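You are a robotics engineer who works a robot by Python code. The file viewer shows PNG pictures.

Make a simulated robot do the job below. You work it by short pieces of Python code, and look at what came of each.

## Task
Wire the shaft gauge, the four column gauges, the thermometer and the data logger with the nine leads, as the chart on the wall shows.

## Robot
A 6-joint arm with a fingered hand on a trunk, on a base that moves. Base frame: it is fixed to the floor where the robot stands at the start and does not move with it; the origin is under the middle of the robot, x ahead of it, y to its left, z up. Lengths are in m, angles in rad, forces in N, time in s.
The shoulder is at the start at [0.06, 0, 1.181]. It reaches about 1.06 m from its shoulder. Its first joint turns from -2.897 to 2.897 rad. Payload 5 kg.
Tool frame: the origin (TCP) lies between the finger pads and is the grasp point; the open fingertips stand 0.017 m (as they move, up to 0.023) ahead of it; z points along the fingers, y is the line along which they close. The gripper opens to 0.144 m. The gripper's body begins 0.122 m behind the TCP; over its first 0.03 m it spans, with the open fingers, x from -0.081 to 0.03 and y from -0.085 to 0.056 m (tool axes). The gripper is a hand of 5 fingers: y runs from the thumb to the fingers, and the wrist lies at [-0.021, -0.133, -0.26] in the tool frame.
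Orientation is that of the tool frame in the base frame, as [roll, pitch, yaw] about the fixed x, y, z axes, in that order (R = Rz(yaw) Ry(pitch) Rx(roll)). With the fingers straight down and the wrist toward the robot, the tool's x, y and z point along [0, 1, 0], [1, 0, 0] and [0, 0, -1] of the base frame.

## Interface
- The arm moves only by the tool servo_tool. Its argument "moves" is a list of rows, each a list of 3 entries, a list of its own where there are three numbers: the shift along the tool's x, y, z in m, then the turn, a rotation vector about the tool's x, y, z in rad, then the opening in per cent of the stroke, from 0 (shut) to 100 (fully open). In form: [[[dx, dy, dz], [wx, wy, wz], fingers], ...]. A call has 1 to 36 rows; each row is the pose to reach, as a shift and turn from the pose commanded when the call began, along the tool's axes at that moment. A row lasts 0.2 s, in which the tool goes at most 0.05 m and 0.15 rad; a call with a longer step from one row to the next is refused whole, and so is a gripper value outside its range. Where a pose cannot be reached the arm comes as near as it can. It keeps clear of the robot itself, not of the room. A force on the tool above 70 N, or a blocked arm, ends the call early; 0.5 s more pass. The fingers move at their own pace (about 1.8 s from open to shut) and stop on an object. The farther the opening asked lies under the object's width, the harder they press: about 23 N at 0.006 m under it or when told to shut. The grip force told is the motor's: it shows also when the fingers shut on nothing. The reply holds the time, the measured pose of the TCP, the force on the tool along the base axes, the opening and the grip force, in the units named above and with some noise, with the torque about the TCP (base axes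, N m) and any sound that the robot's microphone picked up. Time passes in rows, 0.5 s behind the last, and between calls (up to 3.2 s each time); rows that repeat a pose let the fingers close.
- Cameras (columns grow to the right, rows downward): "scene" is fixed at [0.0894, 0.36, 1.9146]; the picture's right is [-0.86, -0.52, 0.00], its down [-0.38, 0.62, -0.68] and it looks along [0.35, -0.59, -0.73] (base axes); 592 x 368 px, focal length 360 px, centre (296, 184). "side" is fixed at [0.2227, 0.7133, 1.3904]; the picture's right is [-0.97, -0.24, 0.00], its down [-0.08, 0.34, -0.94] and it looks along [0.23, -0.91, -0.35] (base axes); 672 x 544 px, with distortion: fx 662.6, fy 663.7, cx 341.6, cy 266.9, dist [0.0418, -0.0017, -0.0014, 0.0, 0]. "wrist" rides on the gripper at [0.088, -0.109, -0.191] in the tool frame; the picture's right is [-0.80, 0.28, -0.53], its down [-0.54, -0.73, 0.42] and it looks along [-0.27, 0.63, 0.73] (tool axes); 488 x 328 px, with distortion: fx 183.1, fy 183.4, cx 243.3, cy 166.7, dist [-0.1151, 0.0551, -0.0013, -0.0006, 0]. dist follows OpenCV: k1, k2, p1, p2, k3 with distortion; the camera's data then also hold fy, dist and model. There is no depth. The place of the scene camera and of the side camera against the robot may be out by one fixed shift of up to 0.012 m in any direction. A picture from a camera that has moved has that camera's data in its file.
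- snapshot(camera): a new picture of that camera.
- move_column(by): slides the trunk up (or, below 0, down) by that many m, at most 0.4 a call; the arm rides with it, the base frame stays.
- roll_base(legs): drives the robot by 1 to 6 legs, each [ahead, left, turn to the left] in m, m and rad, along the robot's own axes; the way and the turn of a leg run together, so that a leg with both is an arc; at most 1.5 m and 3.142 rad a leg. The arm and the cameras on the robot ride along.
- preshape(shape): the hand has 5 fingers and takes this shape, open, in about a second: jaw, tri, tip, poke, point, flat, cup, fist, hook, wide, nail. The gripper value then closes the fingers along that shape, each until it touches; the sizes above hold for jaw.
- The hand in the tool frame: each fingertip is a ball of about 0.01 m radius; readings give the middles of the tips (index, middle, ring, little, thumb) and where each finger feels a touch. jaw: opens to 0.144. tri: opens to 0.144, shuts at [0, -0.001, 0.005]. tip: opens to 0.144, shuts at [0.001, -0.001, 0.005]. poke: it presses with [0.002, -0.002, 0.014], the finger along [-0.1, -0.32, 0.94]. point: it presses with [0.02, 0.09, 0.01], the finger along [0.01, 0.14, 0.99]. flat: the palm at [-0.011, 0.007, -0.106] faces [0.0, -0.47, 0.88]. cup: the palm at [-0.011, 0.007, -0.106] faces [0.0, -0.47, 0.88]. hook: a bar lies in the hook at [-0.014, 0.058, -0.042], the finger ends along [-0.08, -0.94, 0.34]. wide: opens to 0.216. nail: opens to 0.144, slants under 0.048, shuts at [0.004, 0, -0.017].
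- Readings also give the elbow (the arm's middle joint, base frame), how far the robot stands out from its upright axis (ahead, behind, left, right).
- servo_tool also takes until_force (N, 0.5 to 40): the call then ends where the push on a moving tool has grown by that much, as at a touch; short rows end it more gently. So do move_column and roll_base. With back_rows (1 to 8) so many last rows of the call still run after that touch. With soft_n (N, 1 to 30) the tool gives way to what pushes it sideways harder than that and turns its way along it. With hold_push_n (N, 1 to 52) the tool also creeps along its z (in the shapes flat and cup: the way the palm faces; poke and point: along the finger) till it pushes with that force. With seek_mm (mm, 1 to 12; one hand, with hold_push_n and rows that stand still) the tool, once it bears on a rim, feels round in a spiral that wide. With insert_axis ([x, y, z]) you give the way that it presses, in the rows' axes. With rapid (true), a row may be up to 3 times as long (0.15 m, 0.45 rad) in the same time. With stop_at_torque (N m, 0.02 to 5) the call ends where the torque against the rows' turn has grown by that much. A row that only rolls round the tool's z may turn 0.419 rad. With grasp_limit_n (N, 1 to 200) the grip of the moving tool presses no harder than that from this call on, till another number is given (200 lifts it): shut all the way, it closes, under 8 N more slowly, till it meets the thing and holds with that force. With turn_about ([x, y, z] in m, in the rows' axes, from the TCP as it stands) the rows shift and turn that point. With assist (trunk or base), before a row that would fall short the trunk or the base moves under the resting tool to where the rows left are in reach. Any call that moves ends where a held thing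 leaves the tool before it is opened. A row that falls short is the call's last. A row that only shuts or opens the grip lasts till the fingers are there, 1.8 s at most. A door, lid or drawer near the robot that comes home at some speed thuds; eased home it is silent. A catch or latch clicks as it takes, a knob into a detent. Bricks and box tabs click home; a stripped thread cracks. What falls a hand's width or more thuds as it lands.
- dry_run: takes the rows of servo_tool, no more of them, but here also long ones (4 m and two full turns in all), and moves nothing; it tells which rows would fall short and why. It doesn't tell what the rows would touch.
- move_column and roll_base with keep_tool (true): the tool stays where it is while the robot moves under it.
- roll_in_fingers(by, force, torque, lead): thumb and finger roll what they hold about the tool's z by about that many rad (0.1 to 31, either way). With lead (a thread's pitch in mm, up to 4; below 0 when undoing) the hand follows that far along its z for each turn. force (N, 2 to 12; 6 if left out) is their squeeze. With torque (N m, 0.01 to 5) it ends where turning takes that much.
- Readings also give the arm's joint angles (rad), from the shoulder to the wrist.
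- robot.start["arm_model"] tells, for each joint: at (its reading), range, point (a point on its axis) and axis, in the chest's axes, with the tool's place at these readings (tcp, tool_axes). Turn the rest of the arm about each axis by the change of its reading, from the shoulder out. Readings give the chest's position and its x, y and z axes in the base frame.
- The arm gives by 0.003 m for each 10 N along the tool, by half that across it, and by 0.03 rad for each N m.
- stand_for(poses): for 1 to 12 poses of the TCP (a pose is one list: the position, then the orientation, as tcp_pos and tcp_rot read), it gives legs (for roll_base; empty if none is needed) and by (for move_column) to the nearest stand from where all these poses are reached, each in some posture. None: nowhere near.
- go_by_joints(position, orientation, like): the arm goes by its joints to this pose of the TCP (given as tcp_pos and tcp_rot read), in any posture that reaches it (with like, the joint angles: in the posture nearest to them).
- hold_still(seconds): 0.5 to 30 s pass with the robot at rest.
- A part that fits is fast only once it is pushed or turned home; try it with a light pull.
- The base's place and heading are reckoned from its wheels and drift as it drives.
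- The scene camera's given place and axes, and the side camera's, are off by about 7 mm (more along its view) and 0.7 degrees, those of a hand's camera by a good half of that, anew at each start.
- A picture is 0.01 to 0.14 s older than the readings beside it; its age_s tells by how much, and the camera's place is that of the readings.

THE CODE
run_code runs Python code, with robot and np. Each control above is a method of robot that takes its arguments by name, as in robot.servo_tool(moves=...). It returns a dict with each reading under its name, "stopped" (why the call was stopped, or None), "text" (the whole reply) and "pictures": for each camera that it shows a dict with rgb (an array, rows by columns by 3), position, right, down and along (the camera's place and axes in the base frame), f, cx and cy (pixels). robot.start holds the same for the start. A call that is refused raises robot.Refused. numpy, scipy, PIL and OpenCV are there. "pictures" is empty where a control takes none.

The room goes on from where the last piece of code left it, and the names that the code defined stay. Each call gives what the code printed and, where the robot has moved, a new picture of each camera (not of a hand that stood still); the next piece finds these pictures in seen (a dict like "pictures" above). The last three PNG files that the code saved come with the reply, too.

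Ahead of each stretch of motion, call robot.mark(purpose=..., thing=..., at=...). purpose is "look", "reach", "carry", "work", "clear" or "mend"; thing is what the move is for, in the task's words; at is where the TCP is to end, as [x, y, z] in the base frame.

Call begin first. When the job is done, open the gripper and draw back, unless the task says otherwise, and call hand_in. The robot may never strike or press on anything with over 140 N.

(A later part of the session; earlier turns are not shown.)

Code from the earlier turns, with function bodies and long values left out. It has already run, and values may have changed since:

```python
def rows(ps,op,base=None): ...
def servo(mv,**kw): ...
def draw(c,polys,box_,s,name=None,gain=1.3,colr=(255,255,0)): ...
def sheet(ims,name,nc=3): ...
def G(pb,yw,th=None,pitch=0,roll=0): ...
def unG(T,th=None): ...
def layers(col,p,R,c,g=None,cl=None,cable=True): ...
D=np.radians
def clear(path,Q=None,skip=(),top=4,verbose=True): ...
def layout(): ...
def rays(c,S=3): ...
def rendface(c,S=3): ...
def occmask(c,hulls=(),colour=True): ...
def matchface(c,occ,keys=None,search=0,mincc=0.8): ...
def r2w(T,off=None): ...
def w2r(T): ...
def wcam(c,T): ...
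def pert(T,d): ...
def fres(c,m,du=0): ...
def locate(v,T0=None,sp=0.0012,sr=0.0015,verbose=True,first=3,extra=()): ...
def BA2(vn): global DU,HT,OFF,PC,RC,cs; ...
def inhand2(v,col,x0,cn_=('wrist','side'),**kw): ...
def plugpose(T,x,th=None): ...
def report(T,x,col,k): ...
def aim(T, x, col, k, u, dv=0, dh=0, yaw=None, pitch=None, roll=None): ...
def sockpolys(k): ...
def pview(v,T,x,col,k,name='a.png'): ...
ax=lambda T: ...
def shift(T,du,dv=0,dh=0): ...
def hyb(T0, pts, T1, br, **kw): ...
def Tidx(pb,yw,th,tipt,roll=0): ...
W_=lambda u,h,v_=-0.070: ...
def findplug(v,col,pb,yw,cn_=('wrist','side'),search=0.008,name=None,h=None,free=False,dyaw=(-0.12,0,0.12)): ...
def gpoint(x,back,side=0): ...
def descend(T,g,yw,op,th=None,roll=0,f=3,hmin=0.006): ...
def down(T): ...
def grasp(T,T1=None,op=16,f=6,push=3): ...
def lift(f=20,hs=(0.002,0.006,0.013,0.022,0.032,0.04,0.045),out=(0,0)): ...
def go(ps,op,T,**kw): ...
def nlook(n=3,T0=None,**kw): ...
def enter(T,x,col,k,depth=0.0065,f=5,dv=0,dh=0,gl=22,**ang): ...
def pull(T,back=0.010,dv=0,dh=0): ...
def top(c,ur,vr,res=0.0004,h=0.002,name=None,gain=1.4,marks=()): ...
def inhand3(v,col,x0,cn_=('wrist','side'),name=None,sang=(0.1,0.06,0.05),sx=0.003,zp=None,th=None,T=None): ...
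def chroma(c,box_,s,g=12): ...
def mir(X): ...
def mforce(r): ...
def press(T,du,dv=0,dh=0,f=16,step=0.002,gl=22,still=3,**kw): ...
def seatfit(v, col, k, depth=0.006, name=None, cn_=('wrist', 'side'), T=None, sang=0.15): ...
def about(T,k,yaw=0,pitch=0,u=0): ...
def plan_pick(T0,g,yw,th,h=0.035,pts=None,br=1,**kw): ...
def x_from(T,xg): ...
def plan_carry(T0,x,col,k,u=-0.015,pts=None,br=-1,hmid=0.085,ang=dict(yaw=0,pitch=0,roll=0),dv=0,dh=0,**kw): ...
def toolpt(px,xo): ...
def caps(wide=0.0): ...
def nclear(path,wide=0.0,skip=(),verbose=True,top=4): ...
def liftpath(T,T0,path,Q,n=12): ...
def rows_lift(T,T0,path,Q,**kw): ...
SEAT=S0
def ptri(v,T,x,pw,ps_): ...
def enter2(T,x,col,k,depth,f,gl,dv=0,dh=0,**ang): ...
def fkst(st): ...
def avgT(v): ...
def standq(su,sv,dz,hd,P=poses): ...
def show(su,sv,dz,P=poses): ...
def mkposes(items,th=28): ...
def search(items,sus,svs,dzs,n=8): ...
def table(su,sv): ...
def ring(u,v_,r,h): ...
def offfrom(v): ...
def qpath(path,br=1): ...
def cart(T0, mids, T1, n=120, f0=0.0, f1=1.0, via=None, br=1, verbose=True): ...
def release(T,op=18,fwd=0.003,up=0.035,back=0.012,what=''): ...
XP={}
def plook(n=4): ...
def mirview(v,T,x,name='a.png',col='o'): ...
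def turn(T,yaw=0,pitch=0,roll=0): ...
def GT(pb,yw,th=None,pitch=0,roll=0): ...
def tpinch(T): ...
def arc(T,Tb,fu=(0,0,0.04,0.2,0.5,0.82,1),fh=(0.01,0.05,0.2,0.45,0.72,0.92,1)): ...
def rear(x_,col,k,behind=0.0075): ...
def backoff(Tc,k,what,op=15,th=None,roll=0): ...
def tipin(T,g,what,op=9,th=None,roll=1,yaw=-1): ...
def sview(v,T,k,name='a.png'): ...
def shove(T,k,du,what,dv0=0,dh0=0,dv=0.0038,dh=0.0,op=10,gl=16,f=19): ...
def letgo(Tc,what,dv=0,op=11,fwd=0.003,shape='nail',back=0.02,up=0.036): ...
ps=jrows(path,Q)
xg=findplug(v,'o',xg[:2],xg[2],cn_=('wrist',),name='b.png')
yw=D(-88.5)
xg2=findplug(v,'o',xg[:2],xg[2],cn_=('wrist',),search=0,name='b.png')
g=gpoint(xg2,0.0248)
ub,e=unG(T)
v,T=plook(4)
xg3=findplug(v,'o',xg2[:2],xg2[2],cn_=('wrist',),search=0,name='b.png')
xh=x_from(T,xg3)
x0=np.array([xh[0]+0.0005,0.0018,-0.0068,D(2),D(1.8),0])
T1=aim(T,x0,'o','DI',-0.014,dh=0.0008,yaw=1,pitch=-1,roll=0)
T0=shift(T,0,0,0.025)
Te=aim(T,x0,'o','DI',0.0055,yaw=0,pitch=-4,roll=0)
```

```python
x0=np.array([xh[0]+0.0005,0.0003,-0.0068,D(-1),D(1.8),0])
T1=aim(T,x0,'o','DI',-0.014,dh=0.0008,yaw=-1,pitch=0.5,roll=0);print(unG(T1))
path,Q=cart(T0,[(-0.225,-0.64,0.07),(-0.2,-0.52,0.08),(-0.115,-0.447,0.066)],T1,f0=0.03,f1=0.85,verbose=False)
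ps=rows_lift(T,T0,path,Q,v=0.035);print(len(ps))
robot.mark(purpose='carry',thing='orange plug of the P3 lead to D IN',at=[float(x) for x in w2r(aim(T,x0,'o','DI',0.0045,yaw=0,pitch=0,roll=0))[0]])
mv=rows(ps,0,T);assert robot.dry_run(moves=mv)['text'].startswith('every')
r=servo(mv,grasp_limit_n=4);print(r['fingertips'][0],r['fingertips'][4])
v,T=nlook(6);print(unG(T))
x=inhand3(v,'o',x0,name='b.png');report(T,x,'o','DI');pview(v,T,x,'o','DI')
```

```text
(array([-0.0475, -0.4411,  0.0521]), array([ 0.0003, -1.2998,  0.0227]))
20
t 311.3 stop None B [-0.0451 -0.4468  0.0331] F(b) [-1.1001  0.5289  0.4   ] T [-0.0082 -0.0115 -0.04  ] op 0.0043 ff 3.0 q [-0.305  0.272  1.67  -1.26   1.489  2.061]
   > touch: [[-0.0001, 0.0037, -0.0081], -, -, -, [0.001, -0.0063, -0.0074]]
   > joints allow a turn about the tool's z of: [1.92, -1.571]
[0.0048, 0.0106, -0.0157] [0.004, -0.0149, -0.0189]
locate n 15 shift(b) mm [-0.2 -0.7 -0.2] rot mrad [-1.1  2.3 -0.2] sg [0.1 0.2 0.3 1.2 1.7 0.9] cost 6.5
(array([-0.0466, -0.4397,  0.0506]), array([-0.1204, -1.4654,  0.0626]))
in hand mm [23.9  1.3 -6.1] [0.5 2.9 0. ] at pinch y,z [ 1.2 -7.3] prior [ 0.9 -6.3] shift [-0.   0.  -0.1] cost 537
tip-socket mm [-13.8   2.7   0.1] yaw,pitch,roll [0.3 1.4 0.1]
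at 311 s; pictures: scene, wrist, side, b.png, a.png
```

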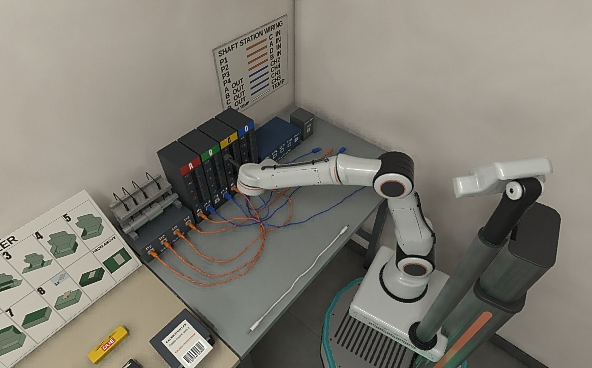

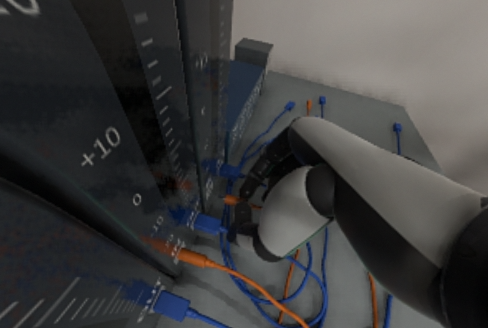

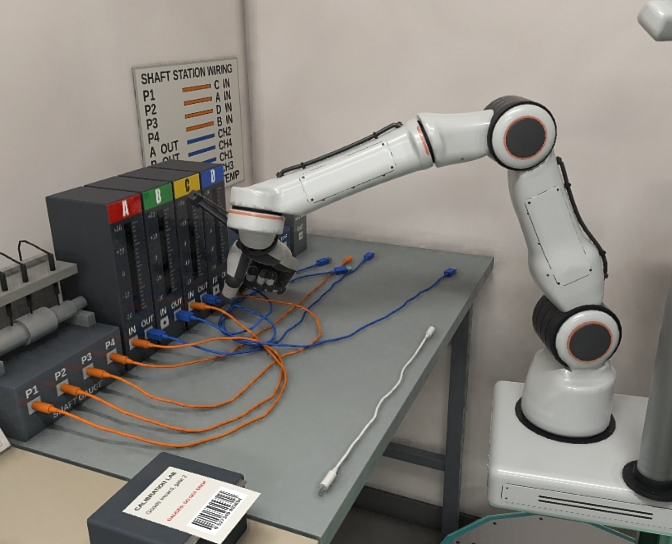

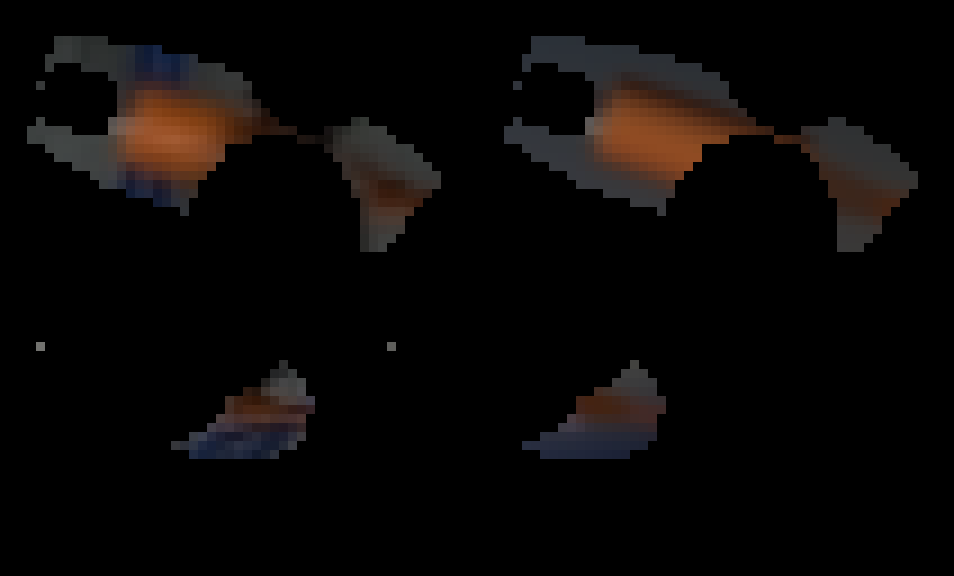

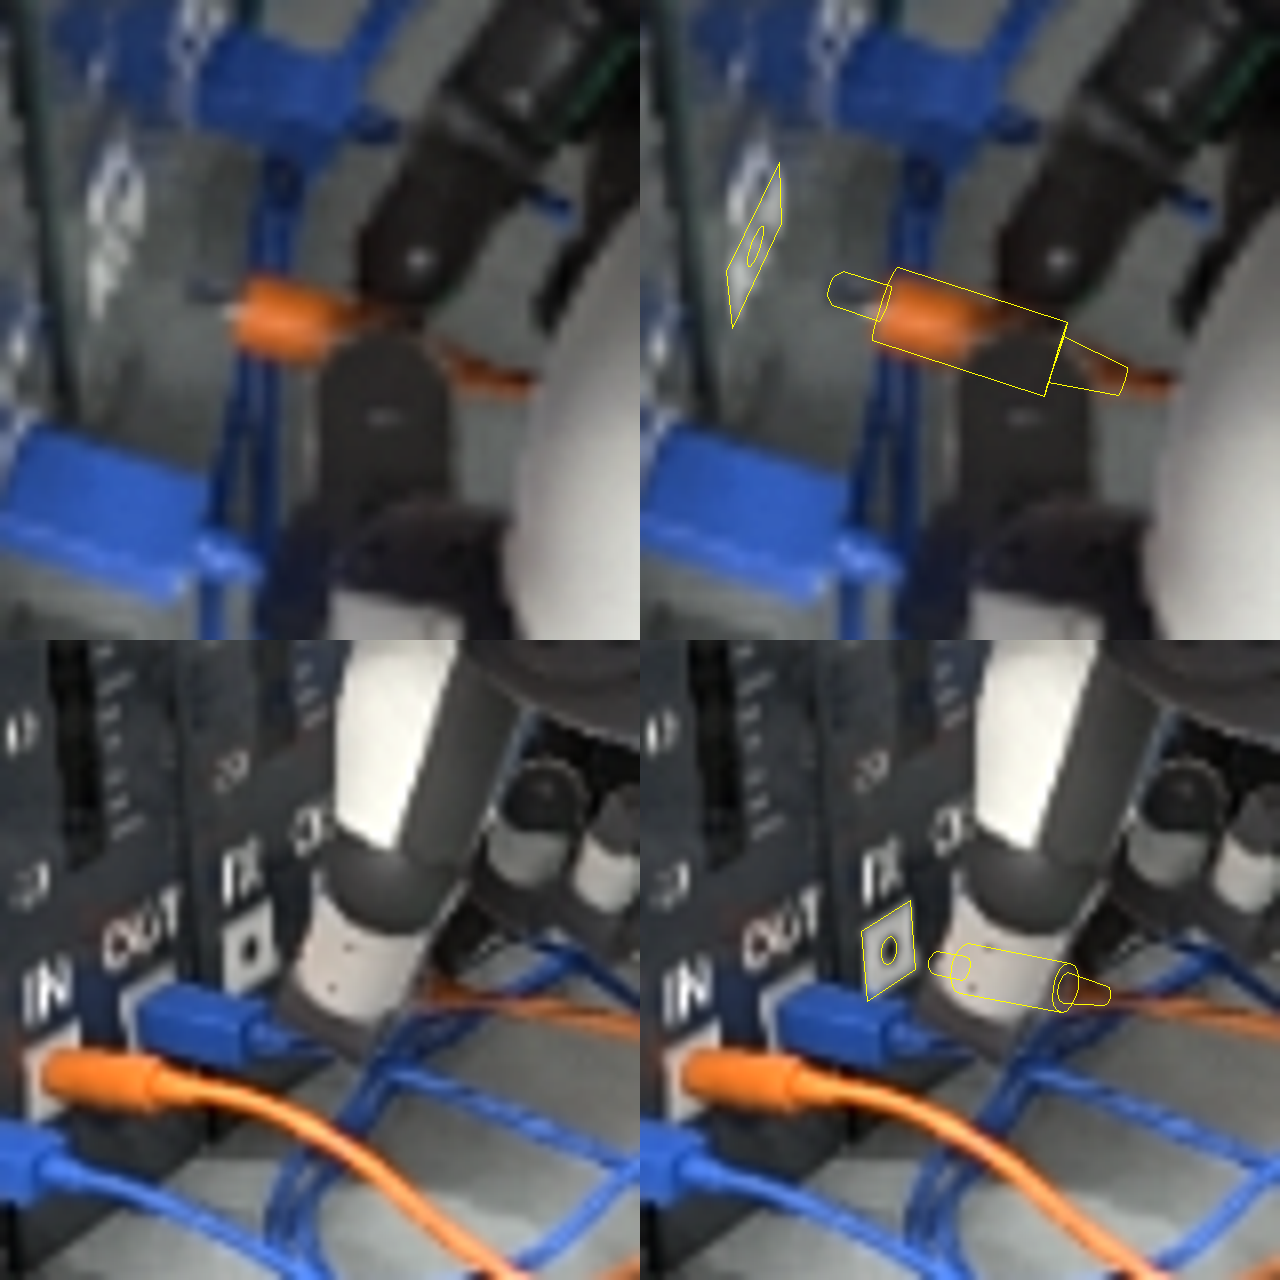

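```python
x=x+np.array([0,0.0009,-0.0005,0,0,0])
S0=dict(SEAT)
for nm,pb,e in (('ci1',[-0.0345,-0.3616,0.0513],(-1.5,-1.3,0.2)),('ci2',[-0.0311,-0.3615,0.053],(-1.5,-1.3,0.2)),('ci3',[-0.022,-0.362,0.0552],(-1.65,-1.5,0.3)),('ci4',[-0.0207,-0.3614,0.0545],(-1.46,0.1,0.3))):
    T_=G(pb,D(e[0]),None,D(e[1]),D(e[2]));print(nm,end=' ');nclear([T_],skip=('CI',),top=3)
for nm,pb,e in (('ai1',[-0.0329,-0.2018,0.0525],(-2.55,-2.75,-0.1)),('ai2',[-0.0292,-0.2008,0.0552],(-4.06,-6.64,-0.2)),('ai3',[-0.0237,-0.2017,0.0535],(-4.2,-6.6,-0.3))):
    T_=G(pb,D(e[0]),None,D(e[1]),D(e[2]));print(nm,end=' ');nclear([T_],skip=('AI',),top=3)
def cl2(T_):
    o=nclear([T_],verbose=False,top=20);a=min([d for (k,s),(d,i) in o if k.startswith('idx')]+[1]);b=min([d for (k,s),(d,i) in o if k=='thumb']+[1])
    cm=[d for (k,s),(d,i) in clear([T_],top=200,verbose=False) if k=='cam' and s=='cols'][0];return np.round([a*1000,b*1000,cm*1000],1)
for yw_ in (-2,0,2):
  for pt in (0,-1.5,-3):
    for rl in (0,2):
        T_=aim(T,x,'o','DI',0.002,yaw=yw_,pitch=pt,roll=rl);u_,e_=unG(T_);print(yw_,pt,rl,u_.round(4),e_.round(1),cl2(T_))
```

```text
ci1 plug clear mm [(('thumb', 'BO'), 0.2, 0), (('idx', 'CO'), 0.8, 0), (('idx2', 'CO'), 1.6, 0)]
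ci2 plug clear mm [(('thumb', 'BO'), -0.7, 0), (('idx', 'CO'), -0.0, 0), (('idx2', 'CO'), 1.7, 0)]
ci3 plug clear mm [(('thumb', 'BO'), 0.4, 0), (('idx', 'CO'), 1.0, 0), (('idx2', 'CO'), 2.6, 0)]
ci4 plug clear mm [(('thumb', 'BO'), -0.5, 0), (('idx', 'CO'), 0.5, 0), (('idx2', 'CO'), 1.9, 0)]
ai1 plug clear mm [(('idx', 'AO'), 0.8, 0), (('thumb', 'P4'), 1.8, 0), (('idx2', 'AO'), 2.7, 0)]
ai2 plug clear mm [(('idx', 'AO'), 1.9, 0), (('thumb', 'P4'), 2.5, 0), (('idx2', 'AO'), 3.7, 0)]
ai3 plug clear mm [(('idx', 'AO'), -0.3, 0), (('thumb', 'P4'), 1.0, 0), (('idx2', 'AO'), 1.4, 0)]
-2 0 0 [-0.0307 -0.4419  0.0518] [-2.5 -2.9 -0. ] [-1.1 -2.2  9.1]
-2 0 2 [-0.0307 -0.4422  0.0517] [-2.4 -2.9  2. ] [-2.  -1.2  9.4]
-2 -1.5 0 [-0.0305 -0.4419  0.0526] [-2.5 -4.4 -0. ] [-0.5 -1.6  3.5]
-2 -1.5 2 [-0.0305 -0.4422  0.0525] [-2.4 -4.4  2. ] [-1.5 -0.5  3.6]
-2 -3 0 [-0.0303 -0.4419  0.0535] [-2.5 -5.9 -0. ] [ 0.1 -0.9 -2.2]
-2 -3 2 [-0.0303 -0.4422  0.0534] [-2.4 -5.9  2. ] [-0.9  0.2 -2.1]
0 0 0 [-0.0307 -0.4431  0.0518] [-0.5 -2.9 -0. ] [-1.9 -1.3 13.1]
0 0 2 [-0.0307 -0.4433  0.0517] [-0.4 -2.9  2. ] [-2.9 -0.3 13.1]
0 -1.5 0 [-0.0304 -0.4431  0.0526] [-0.5 -4.4 -0. ] [-1.3 -0.8  7.5]
0 -1.5 2 [-0.0304 -0.4433  0.0525] [-0.4 -4.4  2. ] [-2.2  0.3  7.4]
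0 -3 0 [-0.0302 -0.4431  0.0535] [-0.5 -5.9 -0. ] [-0.6 -0.2  1.9]
0 -3 2 [-0.0302 -0.4433  0.0534] [-0.4 -5.9  2. ] [-1.6  0.9  1.7]
2 0 0 [-0.0306 -0.4442  0.0518] [ 1.5 -2.9 -0. ] [-2.5 -0.5 17.1]
2 0 2 [-0.0306 -0.4445  0.0517] [ 1.6 -2.9  2. ] [-3.5  0.5 16.9]
2 -1.5 0 [-0.0303 -0.4442  0.0526] [ 1.5 -4.4 -0. ] [-1.8  0.  11.5]
2 -1.5 2 [-0.0303 -0.4445  0.0525] [ 1.6 -4.4  2. ] [-2.7  1.  11.1]
2 -3 0 [-0.0301 -0.4442  0.0535] [ 1.5 -5.9 -0. ] [-1.   0.6  5.9]
2 -3 2 [-0.0301 -0.4444  0.0534] [ 1.6 -5.9  2. ] [-2.   1.6  5.4]
at 311 s; pictures: none, as the robot has not moved
```

```python
print(cl2(aim(T,x,'o','DI',0.002,yaw=1.8,pitch=-2.8,roll=-1)))
r,Tc=enter2(T,x,'o','DI',0.0025,3,5,yaw=1.8,pitch=-2.8,roll=-1)
v,T=plook(6);print(unG(T));T=locate(v);print(unG(T),unG(Tc),r['fingertips'][0],r['fingertips'][4],cl2(T))
x1=inhand3(v,'o',x,name='b.png');report(T,x1,'o','DI');report(T,x,'o','DI')
def mouth(v,T,x,k,col='o',name='a.png'):
    c=wcam(v['wrist'],T);p_,R_=plugpose(T,x);pol=[X for X,_ in layers(col,p_,R_,c,cable=False) if len(X)>4]+sockpolys(k)
    sheet([draw(c,[],(198,165,258,245),12,gain=2.2),draw(c,pol,(198,165,258,245),12,gain=2.2)],name,2)
mouth(v,T,x,'DI')
```

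```text
[-0.6 -0.1  6.4]
tip-socket mm [-13.8   3.6  -0.4] yaw,pitch,roll [0.3 1.4 0.1]
t 312.9 stop stopped in row 5: the force on the tool changed by as much as was asked; the commanded pose now lies on the row's line, as far along as the tool got B [-0.0344 -0.4524  0.0341] F(b) [-0.0177 -0.5096 -0.5   ] T [ 0.0016 -0.0099  0.01  ] op 0.0044 ff 2.9 q [-0.281  0.319  1.587 -1.25   1.541  1.92 ]
   > touch: [[-0.0011, 0.0034, -0.0079], -, -, -, [0.0014, -0.0073, -0.0091]]
   > joints allow a turn about the tool's z of: [2.094, -1.571]
   > stopped in row 5: the force on the tool changed by as much as was asked; the commanded pose now lies on the row's line, as far along as the tool got
(array([-0.0353, -0.4441,  0.052 ]), array([ 1.2568, -5.6295, -1.0395]))
locate n 5 shift(b) mm [-0.1 -0.1  0.2] rot mrad [-1.   1.  -0.1] sg [0.2 0.3 0.5 1.6 1.4 1.4] cost 2.9
(array([-0.0354, -0.4442,  0.0522]), array([ 1.2436, -5.6902, -1.0944])) (array([-0.0297, -0.4439,  0.0534]), array([ 1.2855, -5.6984, -1.0499])) [0.0048, 0.0106, -0.0157] [0.004, -0.0149, -0.0189] [ 0.6  1.6 11.6]
in hand mm [24.1  2.  -4.3] [ 2.2  6.5 -0. ] at pinch y,z [ 1.1 -7. ] prior [ 0.9 -6.3] shift [-0.   0.1 -0.2] cost 612
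tip-socket mm [-2.8 -0.3  1.6] yaw,pitch,roll [ 3.6  0.7 -0.9]
tip-socket mm [-3.2 -0.3 -1.2] yaw,pitch,roll [ 1.8 -2.8 -1. ]
at 313 s; pictures: scene, wrist, side, b.png, a.png
```

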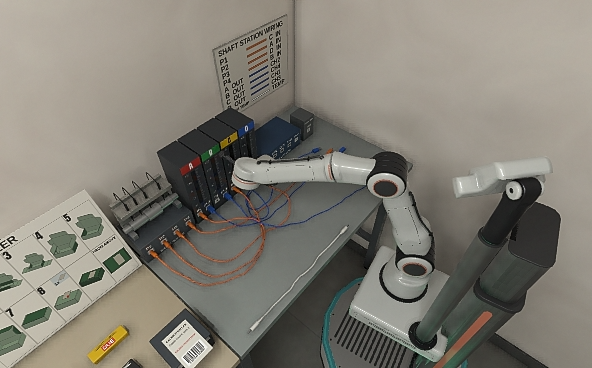

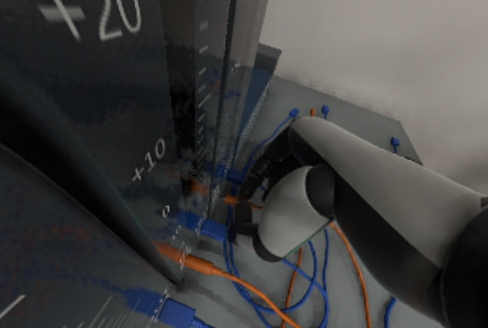

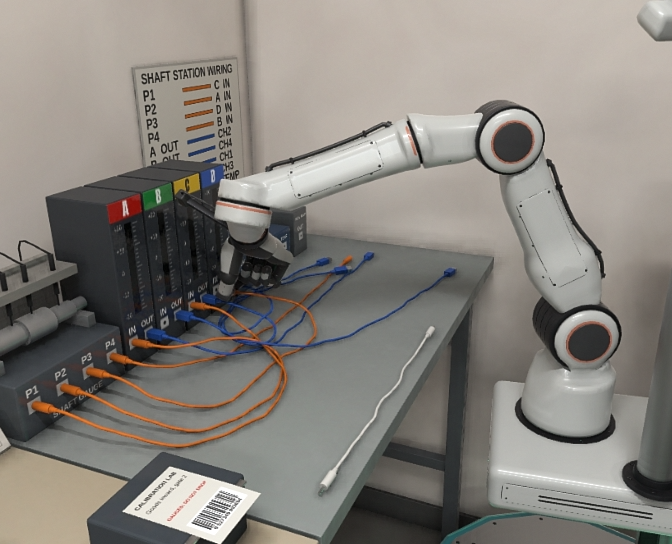

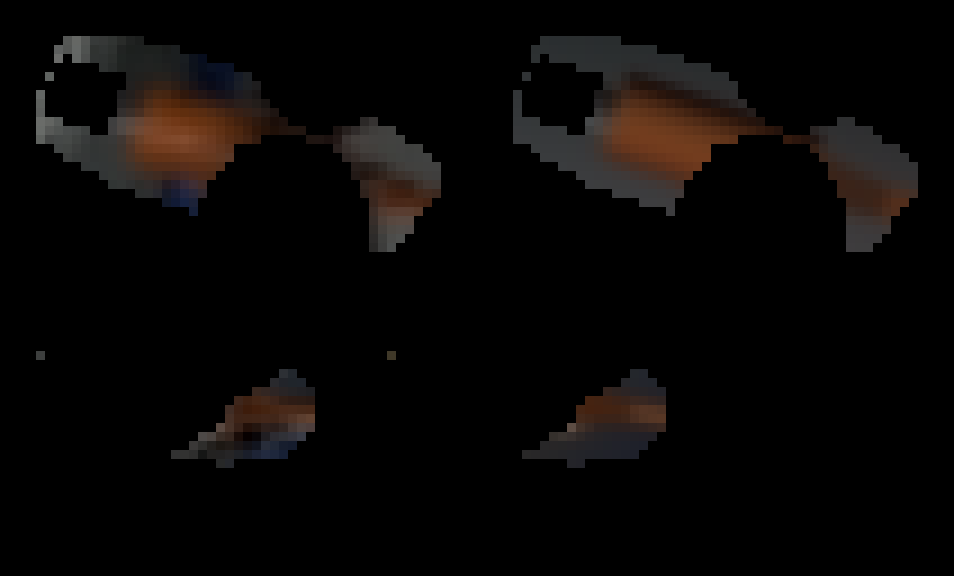

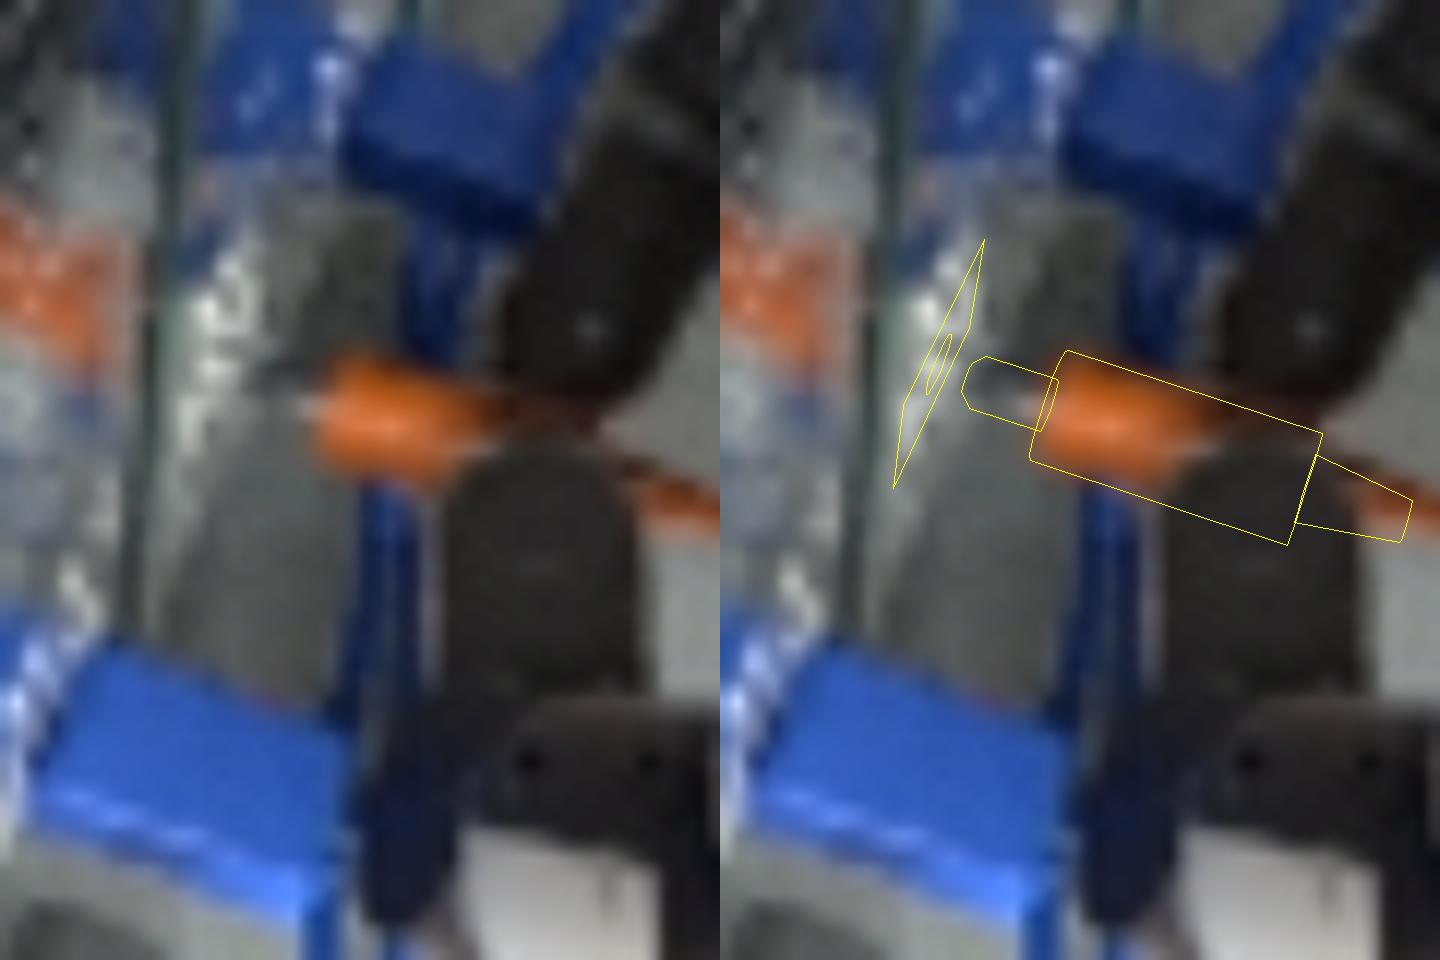

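```python
ps=[shift(T,0.0015,0.0002,0.0004),shift(T,0.0035,0.0003,0.0007),shift(T,0.005,0.0003,0.0009),shift(T,0.0062,0.0003,0.001),shift(T,0.0062,0.0003,0.001),shift(T,0.0062,0.0003,0.001)]
r=servo(rows(ps,0,T),until_force=7,grasp_limit_n=6);Tc=ps[-1]
v,T=plook(6);print(unG(T));T=locate(v);print(unG(T),unG(Tc),r['fingertips'][0],r['fingertips'][4],cl2(T))
x1=inhand3(v,'o',x,name='b.png');report(T,x1,'o','DI');report(T,x,'o','DI');mouth(v,T,x,'DI')
```

```text
t 314.5 stop None B [-0.031  -0.4513  0.0373] F(b) [-3.2549  0.074   2.6   ] T [-0.0379 -0.0163  0.02  ] op 0.0034 ff 5.6 q [-0.278  0.332  1.564 -1.253  1.548  1.908]
   > mean force: [-2.88, 0.74, 1.94]
   > touch: [[-0.0004, 0.0101, -0.0081], -, -, -, [0.0008, -0.007, -0.0084]]
   > joints allow a turn about the tool's z of: [2.094, -1.571]
(array([-0.0308, -0.4435,  0.0554]), array([ 1.2502, -5.5312, -1.2147]))
locate n 8 shift(b) mm [ 0.4 -0.1  0. ] rot mrad [-0.5  1.2 -1. ] sg [0.2 0.3 0.5 1.3 1.3 1.3] cost 4.2
(array([-0.0304, -0.4436,  0.0554]), array([ 1.1927, -5.6033, -1.2447])) (array([-0.0292, -0.4439,  0.0532]), array([ 1.2436, -5.6902, -1.0944])) [0.0053, 0.0111, -0.0147] [0.004, -0.0149, -0.0189] [1.5 1.5 6.8]
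in hand mm [23.6  0.6 -3.4] [-0.2  6.9 -0. ] at pinch y,z [ 0.7 -6.3] prior [ 0.8 -5.9] shift [ 0.   0.1 -0.3] cost 617
tip-socket mm [ 1.9 -1.4  5.9] yaw,pitch,roll [ 1.1  1.3 -1.3]
tip-socket mm [1.8 0.3 2. ] yaw,pitch,roll [ 1.7 -2.7 -1.2]
at 315 s; pictures: scene, wrist, side, b.png, a.png
```

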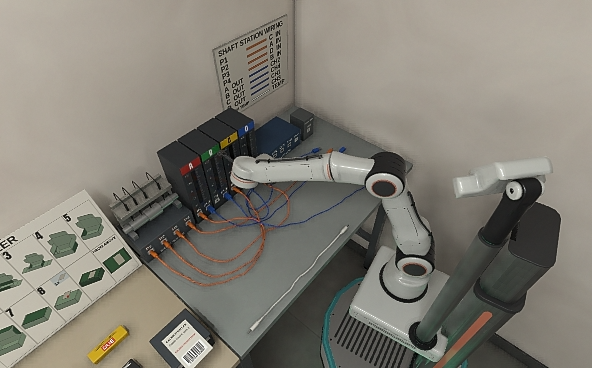

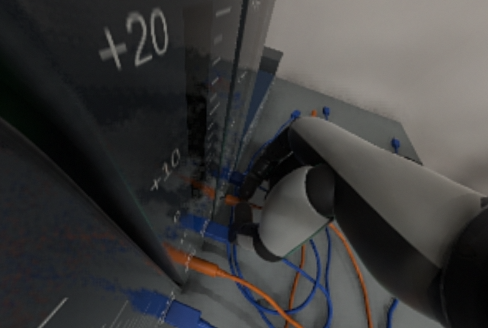

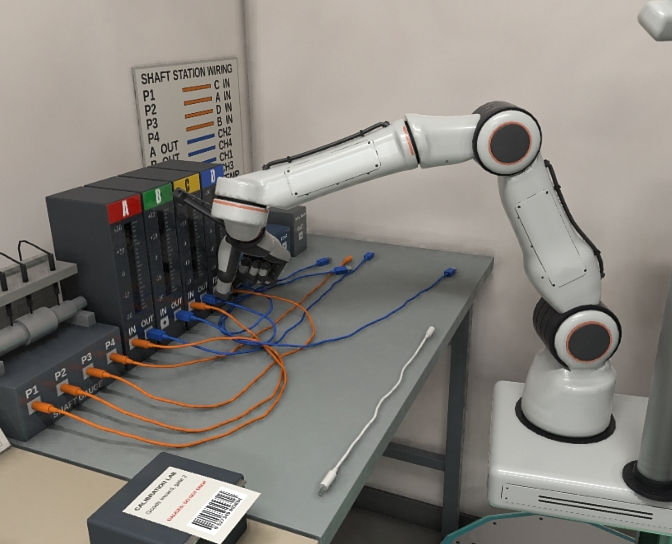

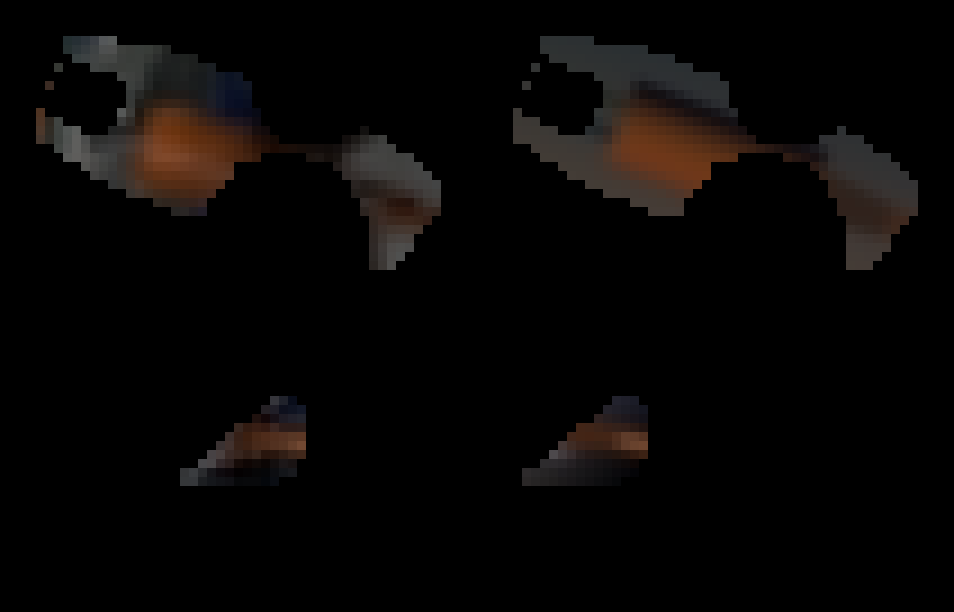

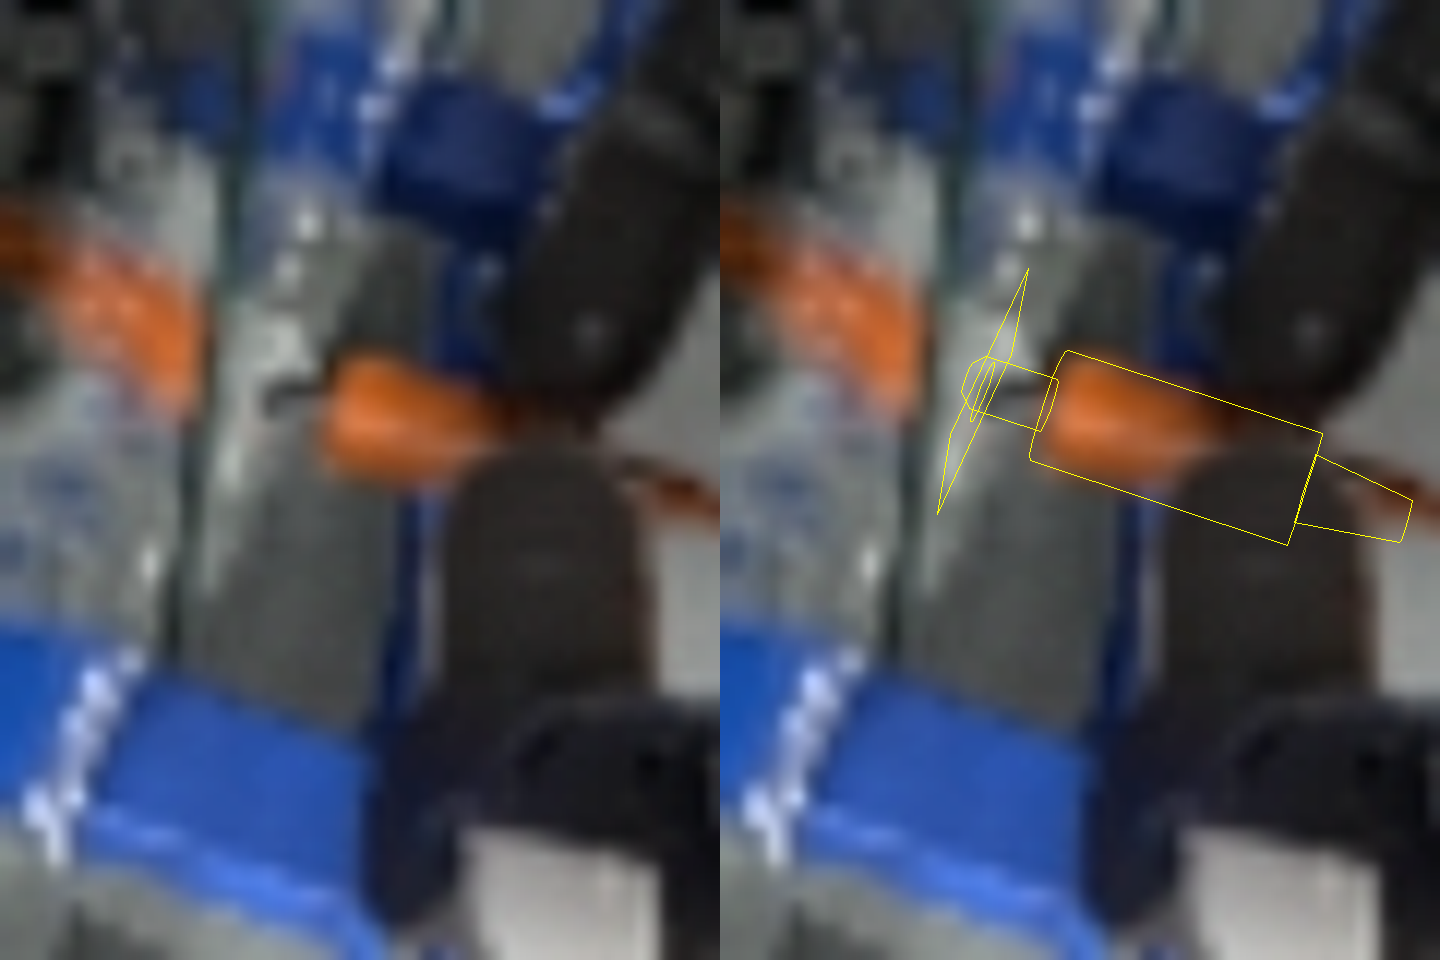

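```python
ps=[shift(Tc,0,0,-0.0006),shift(Tc,0.001,0,-0.001),shift(Tc,0.0025,0,-0.0012),shift(Tc,0.0036,0,-0.0012),shift(Tc,0.0036,0,-0.0012),shift(Tc,0.0036,0,-0.0012)]
r=servo(rows(ps,0,Tc),until_force=8,grasp_limit_n=11);Tc=ps[-1]
v,T=plook(6);print(unG(T));T=locate(v);print(unG(T),unG(Tc),r['fingertips'][0],r['fingertips'][4],cl2(T))
x1=inhand3(v,'o',x,name='b.png');report(T,x1,'o','DI');x_=seatfit(v,'o','DI',0.003);mouth(v,T,x,'DI')
```

```text
t 315.9 stop None B [-0.0268 -0.4502  0.0355] F(b) [-6.0959  1.3306  1.9   ] T [-0.0642 -0.0409  0.    ] op 0.0036 ff 11.3 q [-0.276  0.342  1.553 -1.253  1.548  1.906]
   > mean force: [-6.7, 2.67, 1.91]
   > touch: [[0.0003, 0.0085, -0.0098], -, -, -, [0.0025, -0.0065, -0.0082]]
   > joints allow a turn about the tool's z of: [2.094, -1.571]
(array([-0.0276, -0.4429,  0.0535]), array([ 1.269 , -5.5444, -1.1917]))
locate n 2 shift(b) mm [ 0.3 -1.5  0.2] rot mrad [ 0.1 -0.  -0.6] sg [0.2 0.5 1.1 1.5 1.5 1.6] cost 1.5
(array([-0.0273, -0.4444,  0.0537]), array([ 1.2361, -5.5442, -1.1859])) (array([-0.0256, -0.4439,  0.052 ]), array([ 1.2436, -5.6902, -1.0944])) [0.0052, 0.0113, -0.0156] [0.0021, -0.015, -0.0175] [-0.5 -1.   4.1]
in hand mm [22.8 -1.4 -4.1] [-3.4  4.7 -0. ] at pinch y,z [-0.1 -6. ] prior [ 0.  -5.9] shift [ 0.   0.  -0.1] cost 748
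tip-socket mm [ 4.1 -4.7  3.3] yaw,pitch,roll [-2.  -0.8 -1.5]
seat depth mm 4.0 of 9.1 yaw,pitch [5.6 9.7] shifts [ 0.1 -0.1  0.1 -0.1 -0.1  0. ] cost 871
at 316 s; pictures: scene, wrist, side, b.png, a.png
```

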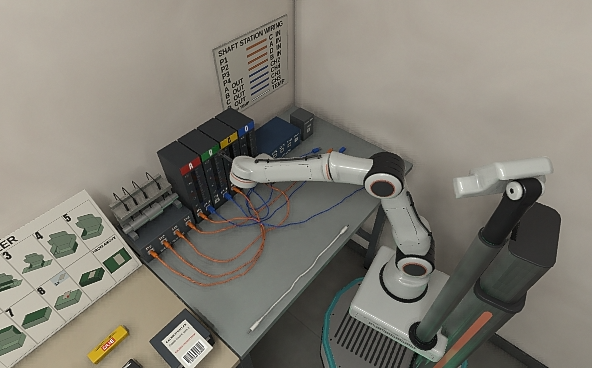

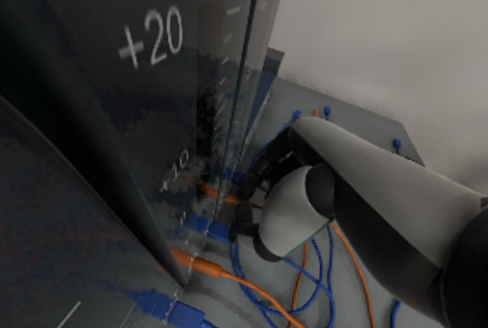

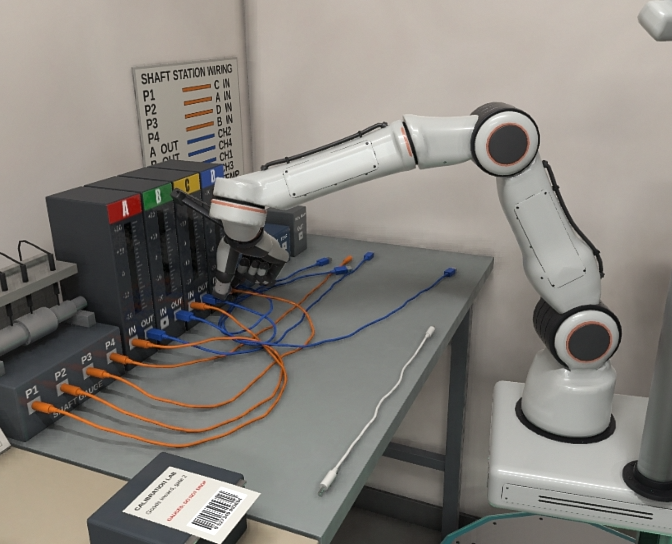

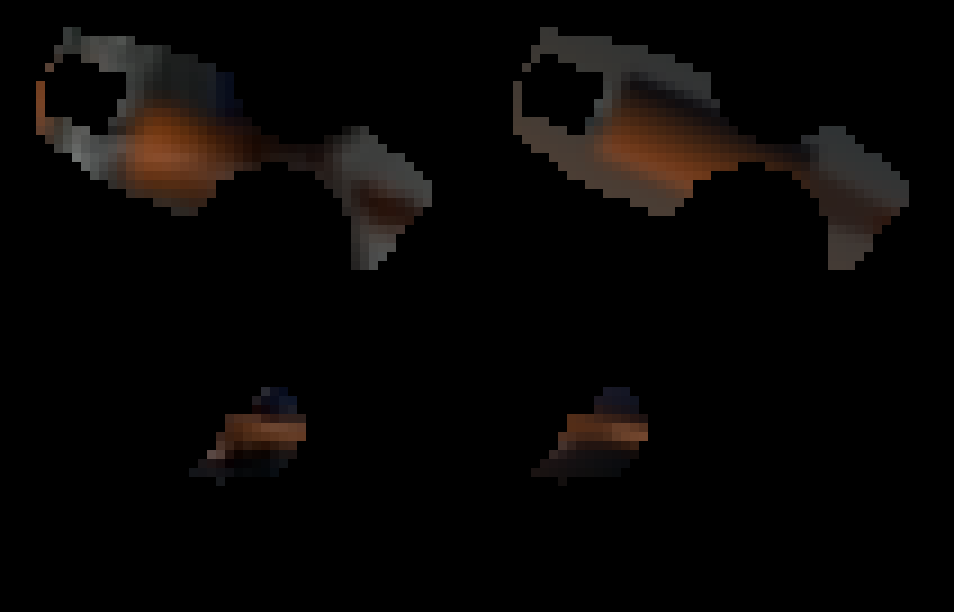

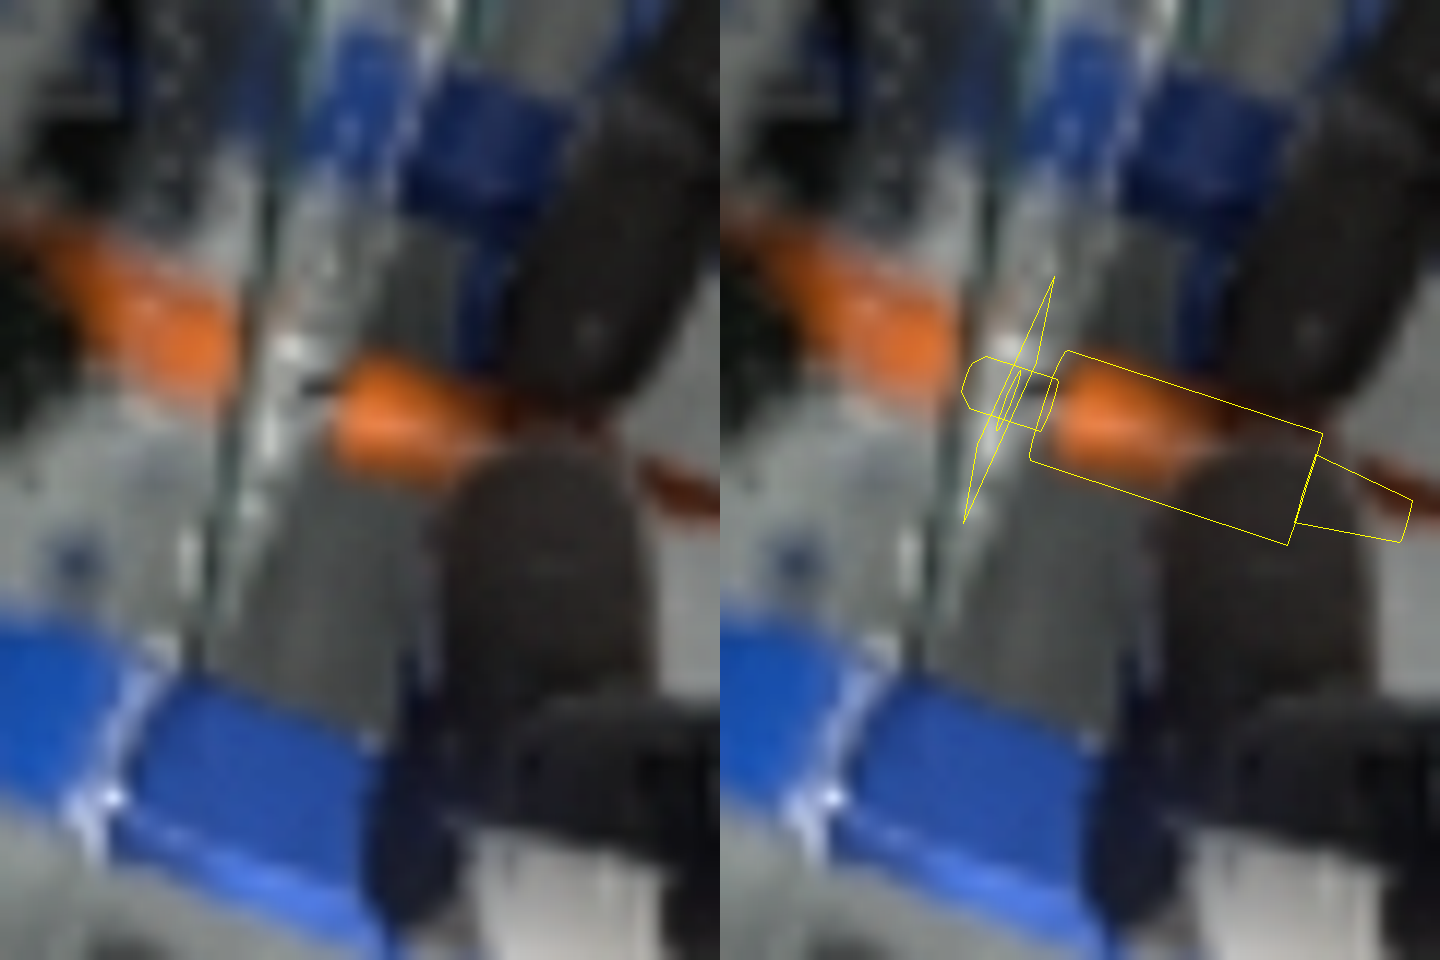

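```python
ps=[turn(Tc,pitch=0.5),turn(shift(Tc,0.0003),pitch=1.5),turn(shift(Tc,0.0012,0.0002,0.0002),pitch=2.5),turn(shift(Tc,0.0025,0.0004,0.0004),pitch=3.3),turn(shift(Tc,0.0035,0.0005,0.0005),pitch=3.6)];ps+=[ps[-1]]*2
robot.mark(purpose='work',thing='orange plug of the P3 lead into D IN',at=[float(x) for x in w2r(shift(T,0.003))[0]])
r=servo(rows(ps,0,Tc),grasp_limit_n=17);Tc=ps[-1]
v,T=plook(6);print(unG(T));T=locate(v);print(unG(T),unG(Tc),r['fingertips'][0],r['fingertips'][4],cl2(T))
x_=seatfit(v,'o','DI',0.005,name='c.png');mouth(v,T,x,'DI')
```

```text
t 317.6 stop None B [-0.0236 -0.4503  0.0367] F(b) [-11.9519  -0.0355   2.3   ] T [-0.0134 -0.1035  0.07  ] op 0.0019 ff 17.1 q [-0.286  0.318  1.606 -1.274  1.487  2.011]
   > mean force: [-11.56, 2.49, 2.08]
   > touch: [[0.0008, 0.0062, -0.0092], -, -, -, [0.0019, -0.0097, -0.0089]]
   > joints allow a turn about the tool's z of: [2.094, -1.571]
(array([-0.0258, -0.4425,  0.0543]), array([ 1.3196, -1.7956, -1.1692]))
locate n 8 shift(b) mm [-0.2 -0.5  0.2] rot mrad [-1.6  1.4 -0.1] sg [0.2 0.3 0.5 2.  1.5 1.2] cost 7.4
(array([-0.026 , -0.443 ,  0.0545]), array([ 1.3087, -1.8786, -1.2575])) (array([-0.0221, -0.4434,  0.0525]), array([ 1.2383, -2.0911, -1.1725])) [0.0046, 0.0115, -0.015] [0.0017, -0.0135, -0.018] [ 0.8 -0.8 16. ]
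seat depth mm 4.7 of 9.1 yaw,pitch [4.7 9.2] shifts [ 0.1 -0.1  0.1 -0.1 -0.  -0. ] cost 590
at 318 s; pictures: scene, wrist, side, c.png, a.png
```

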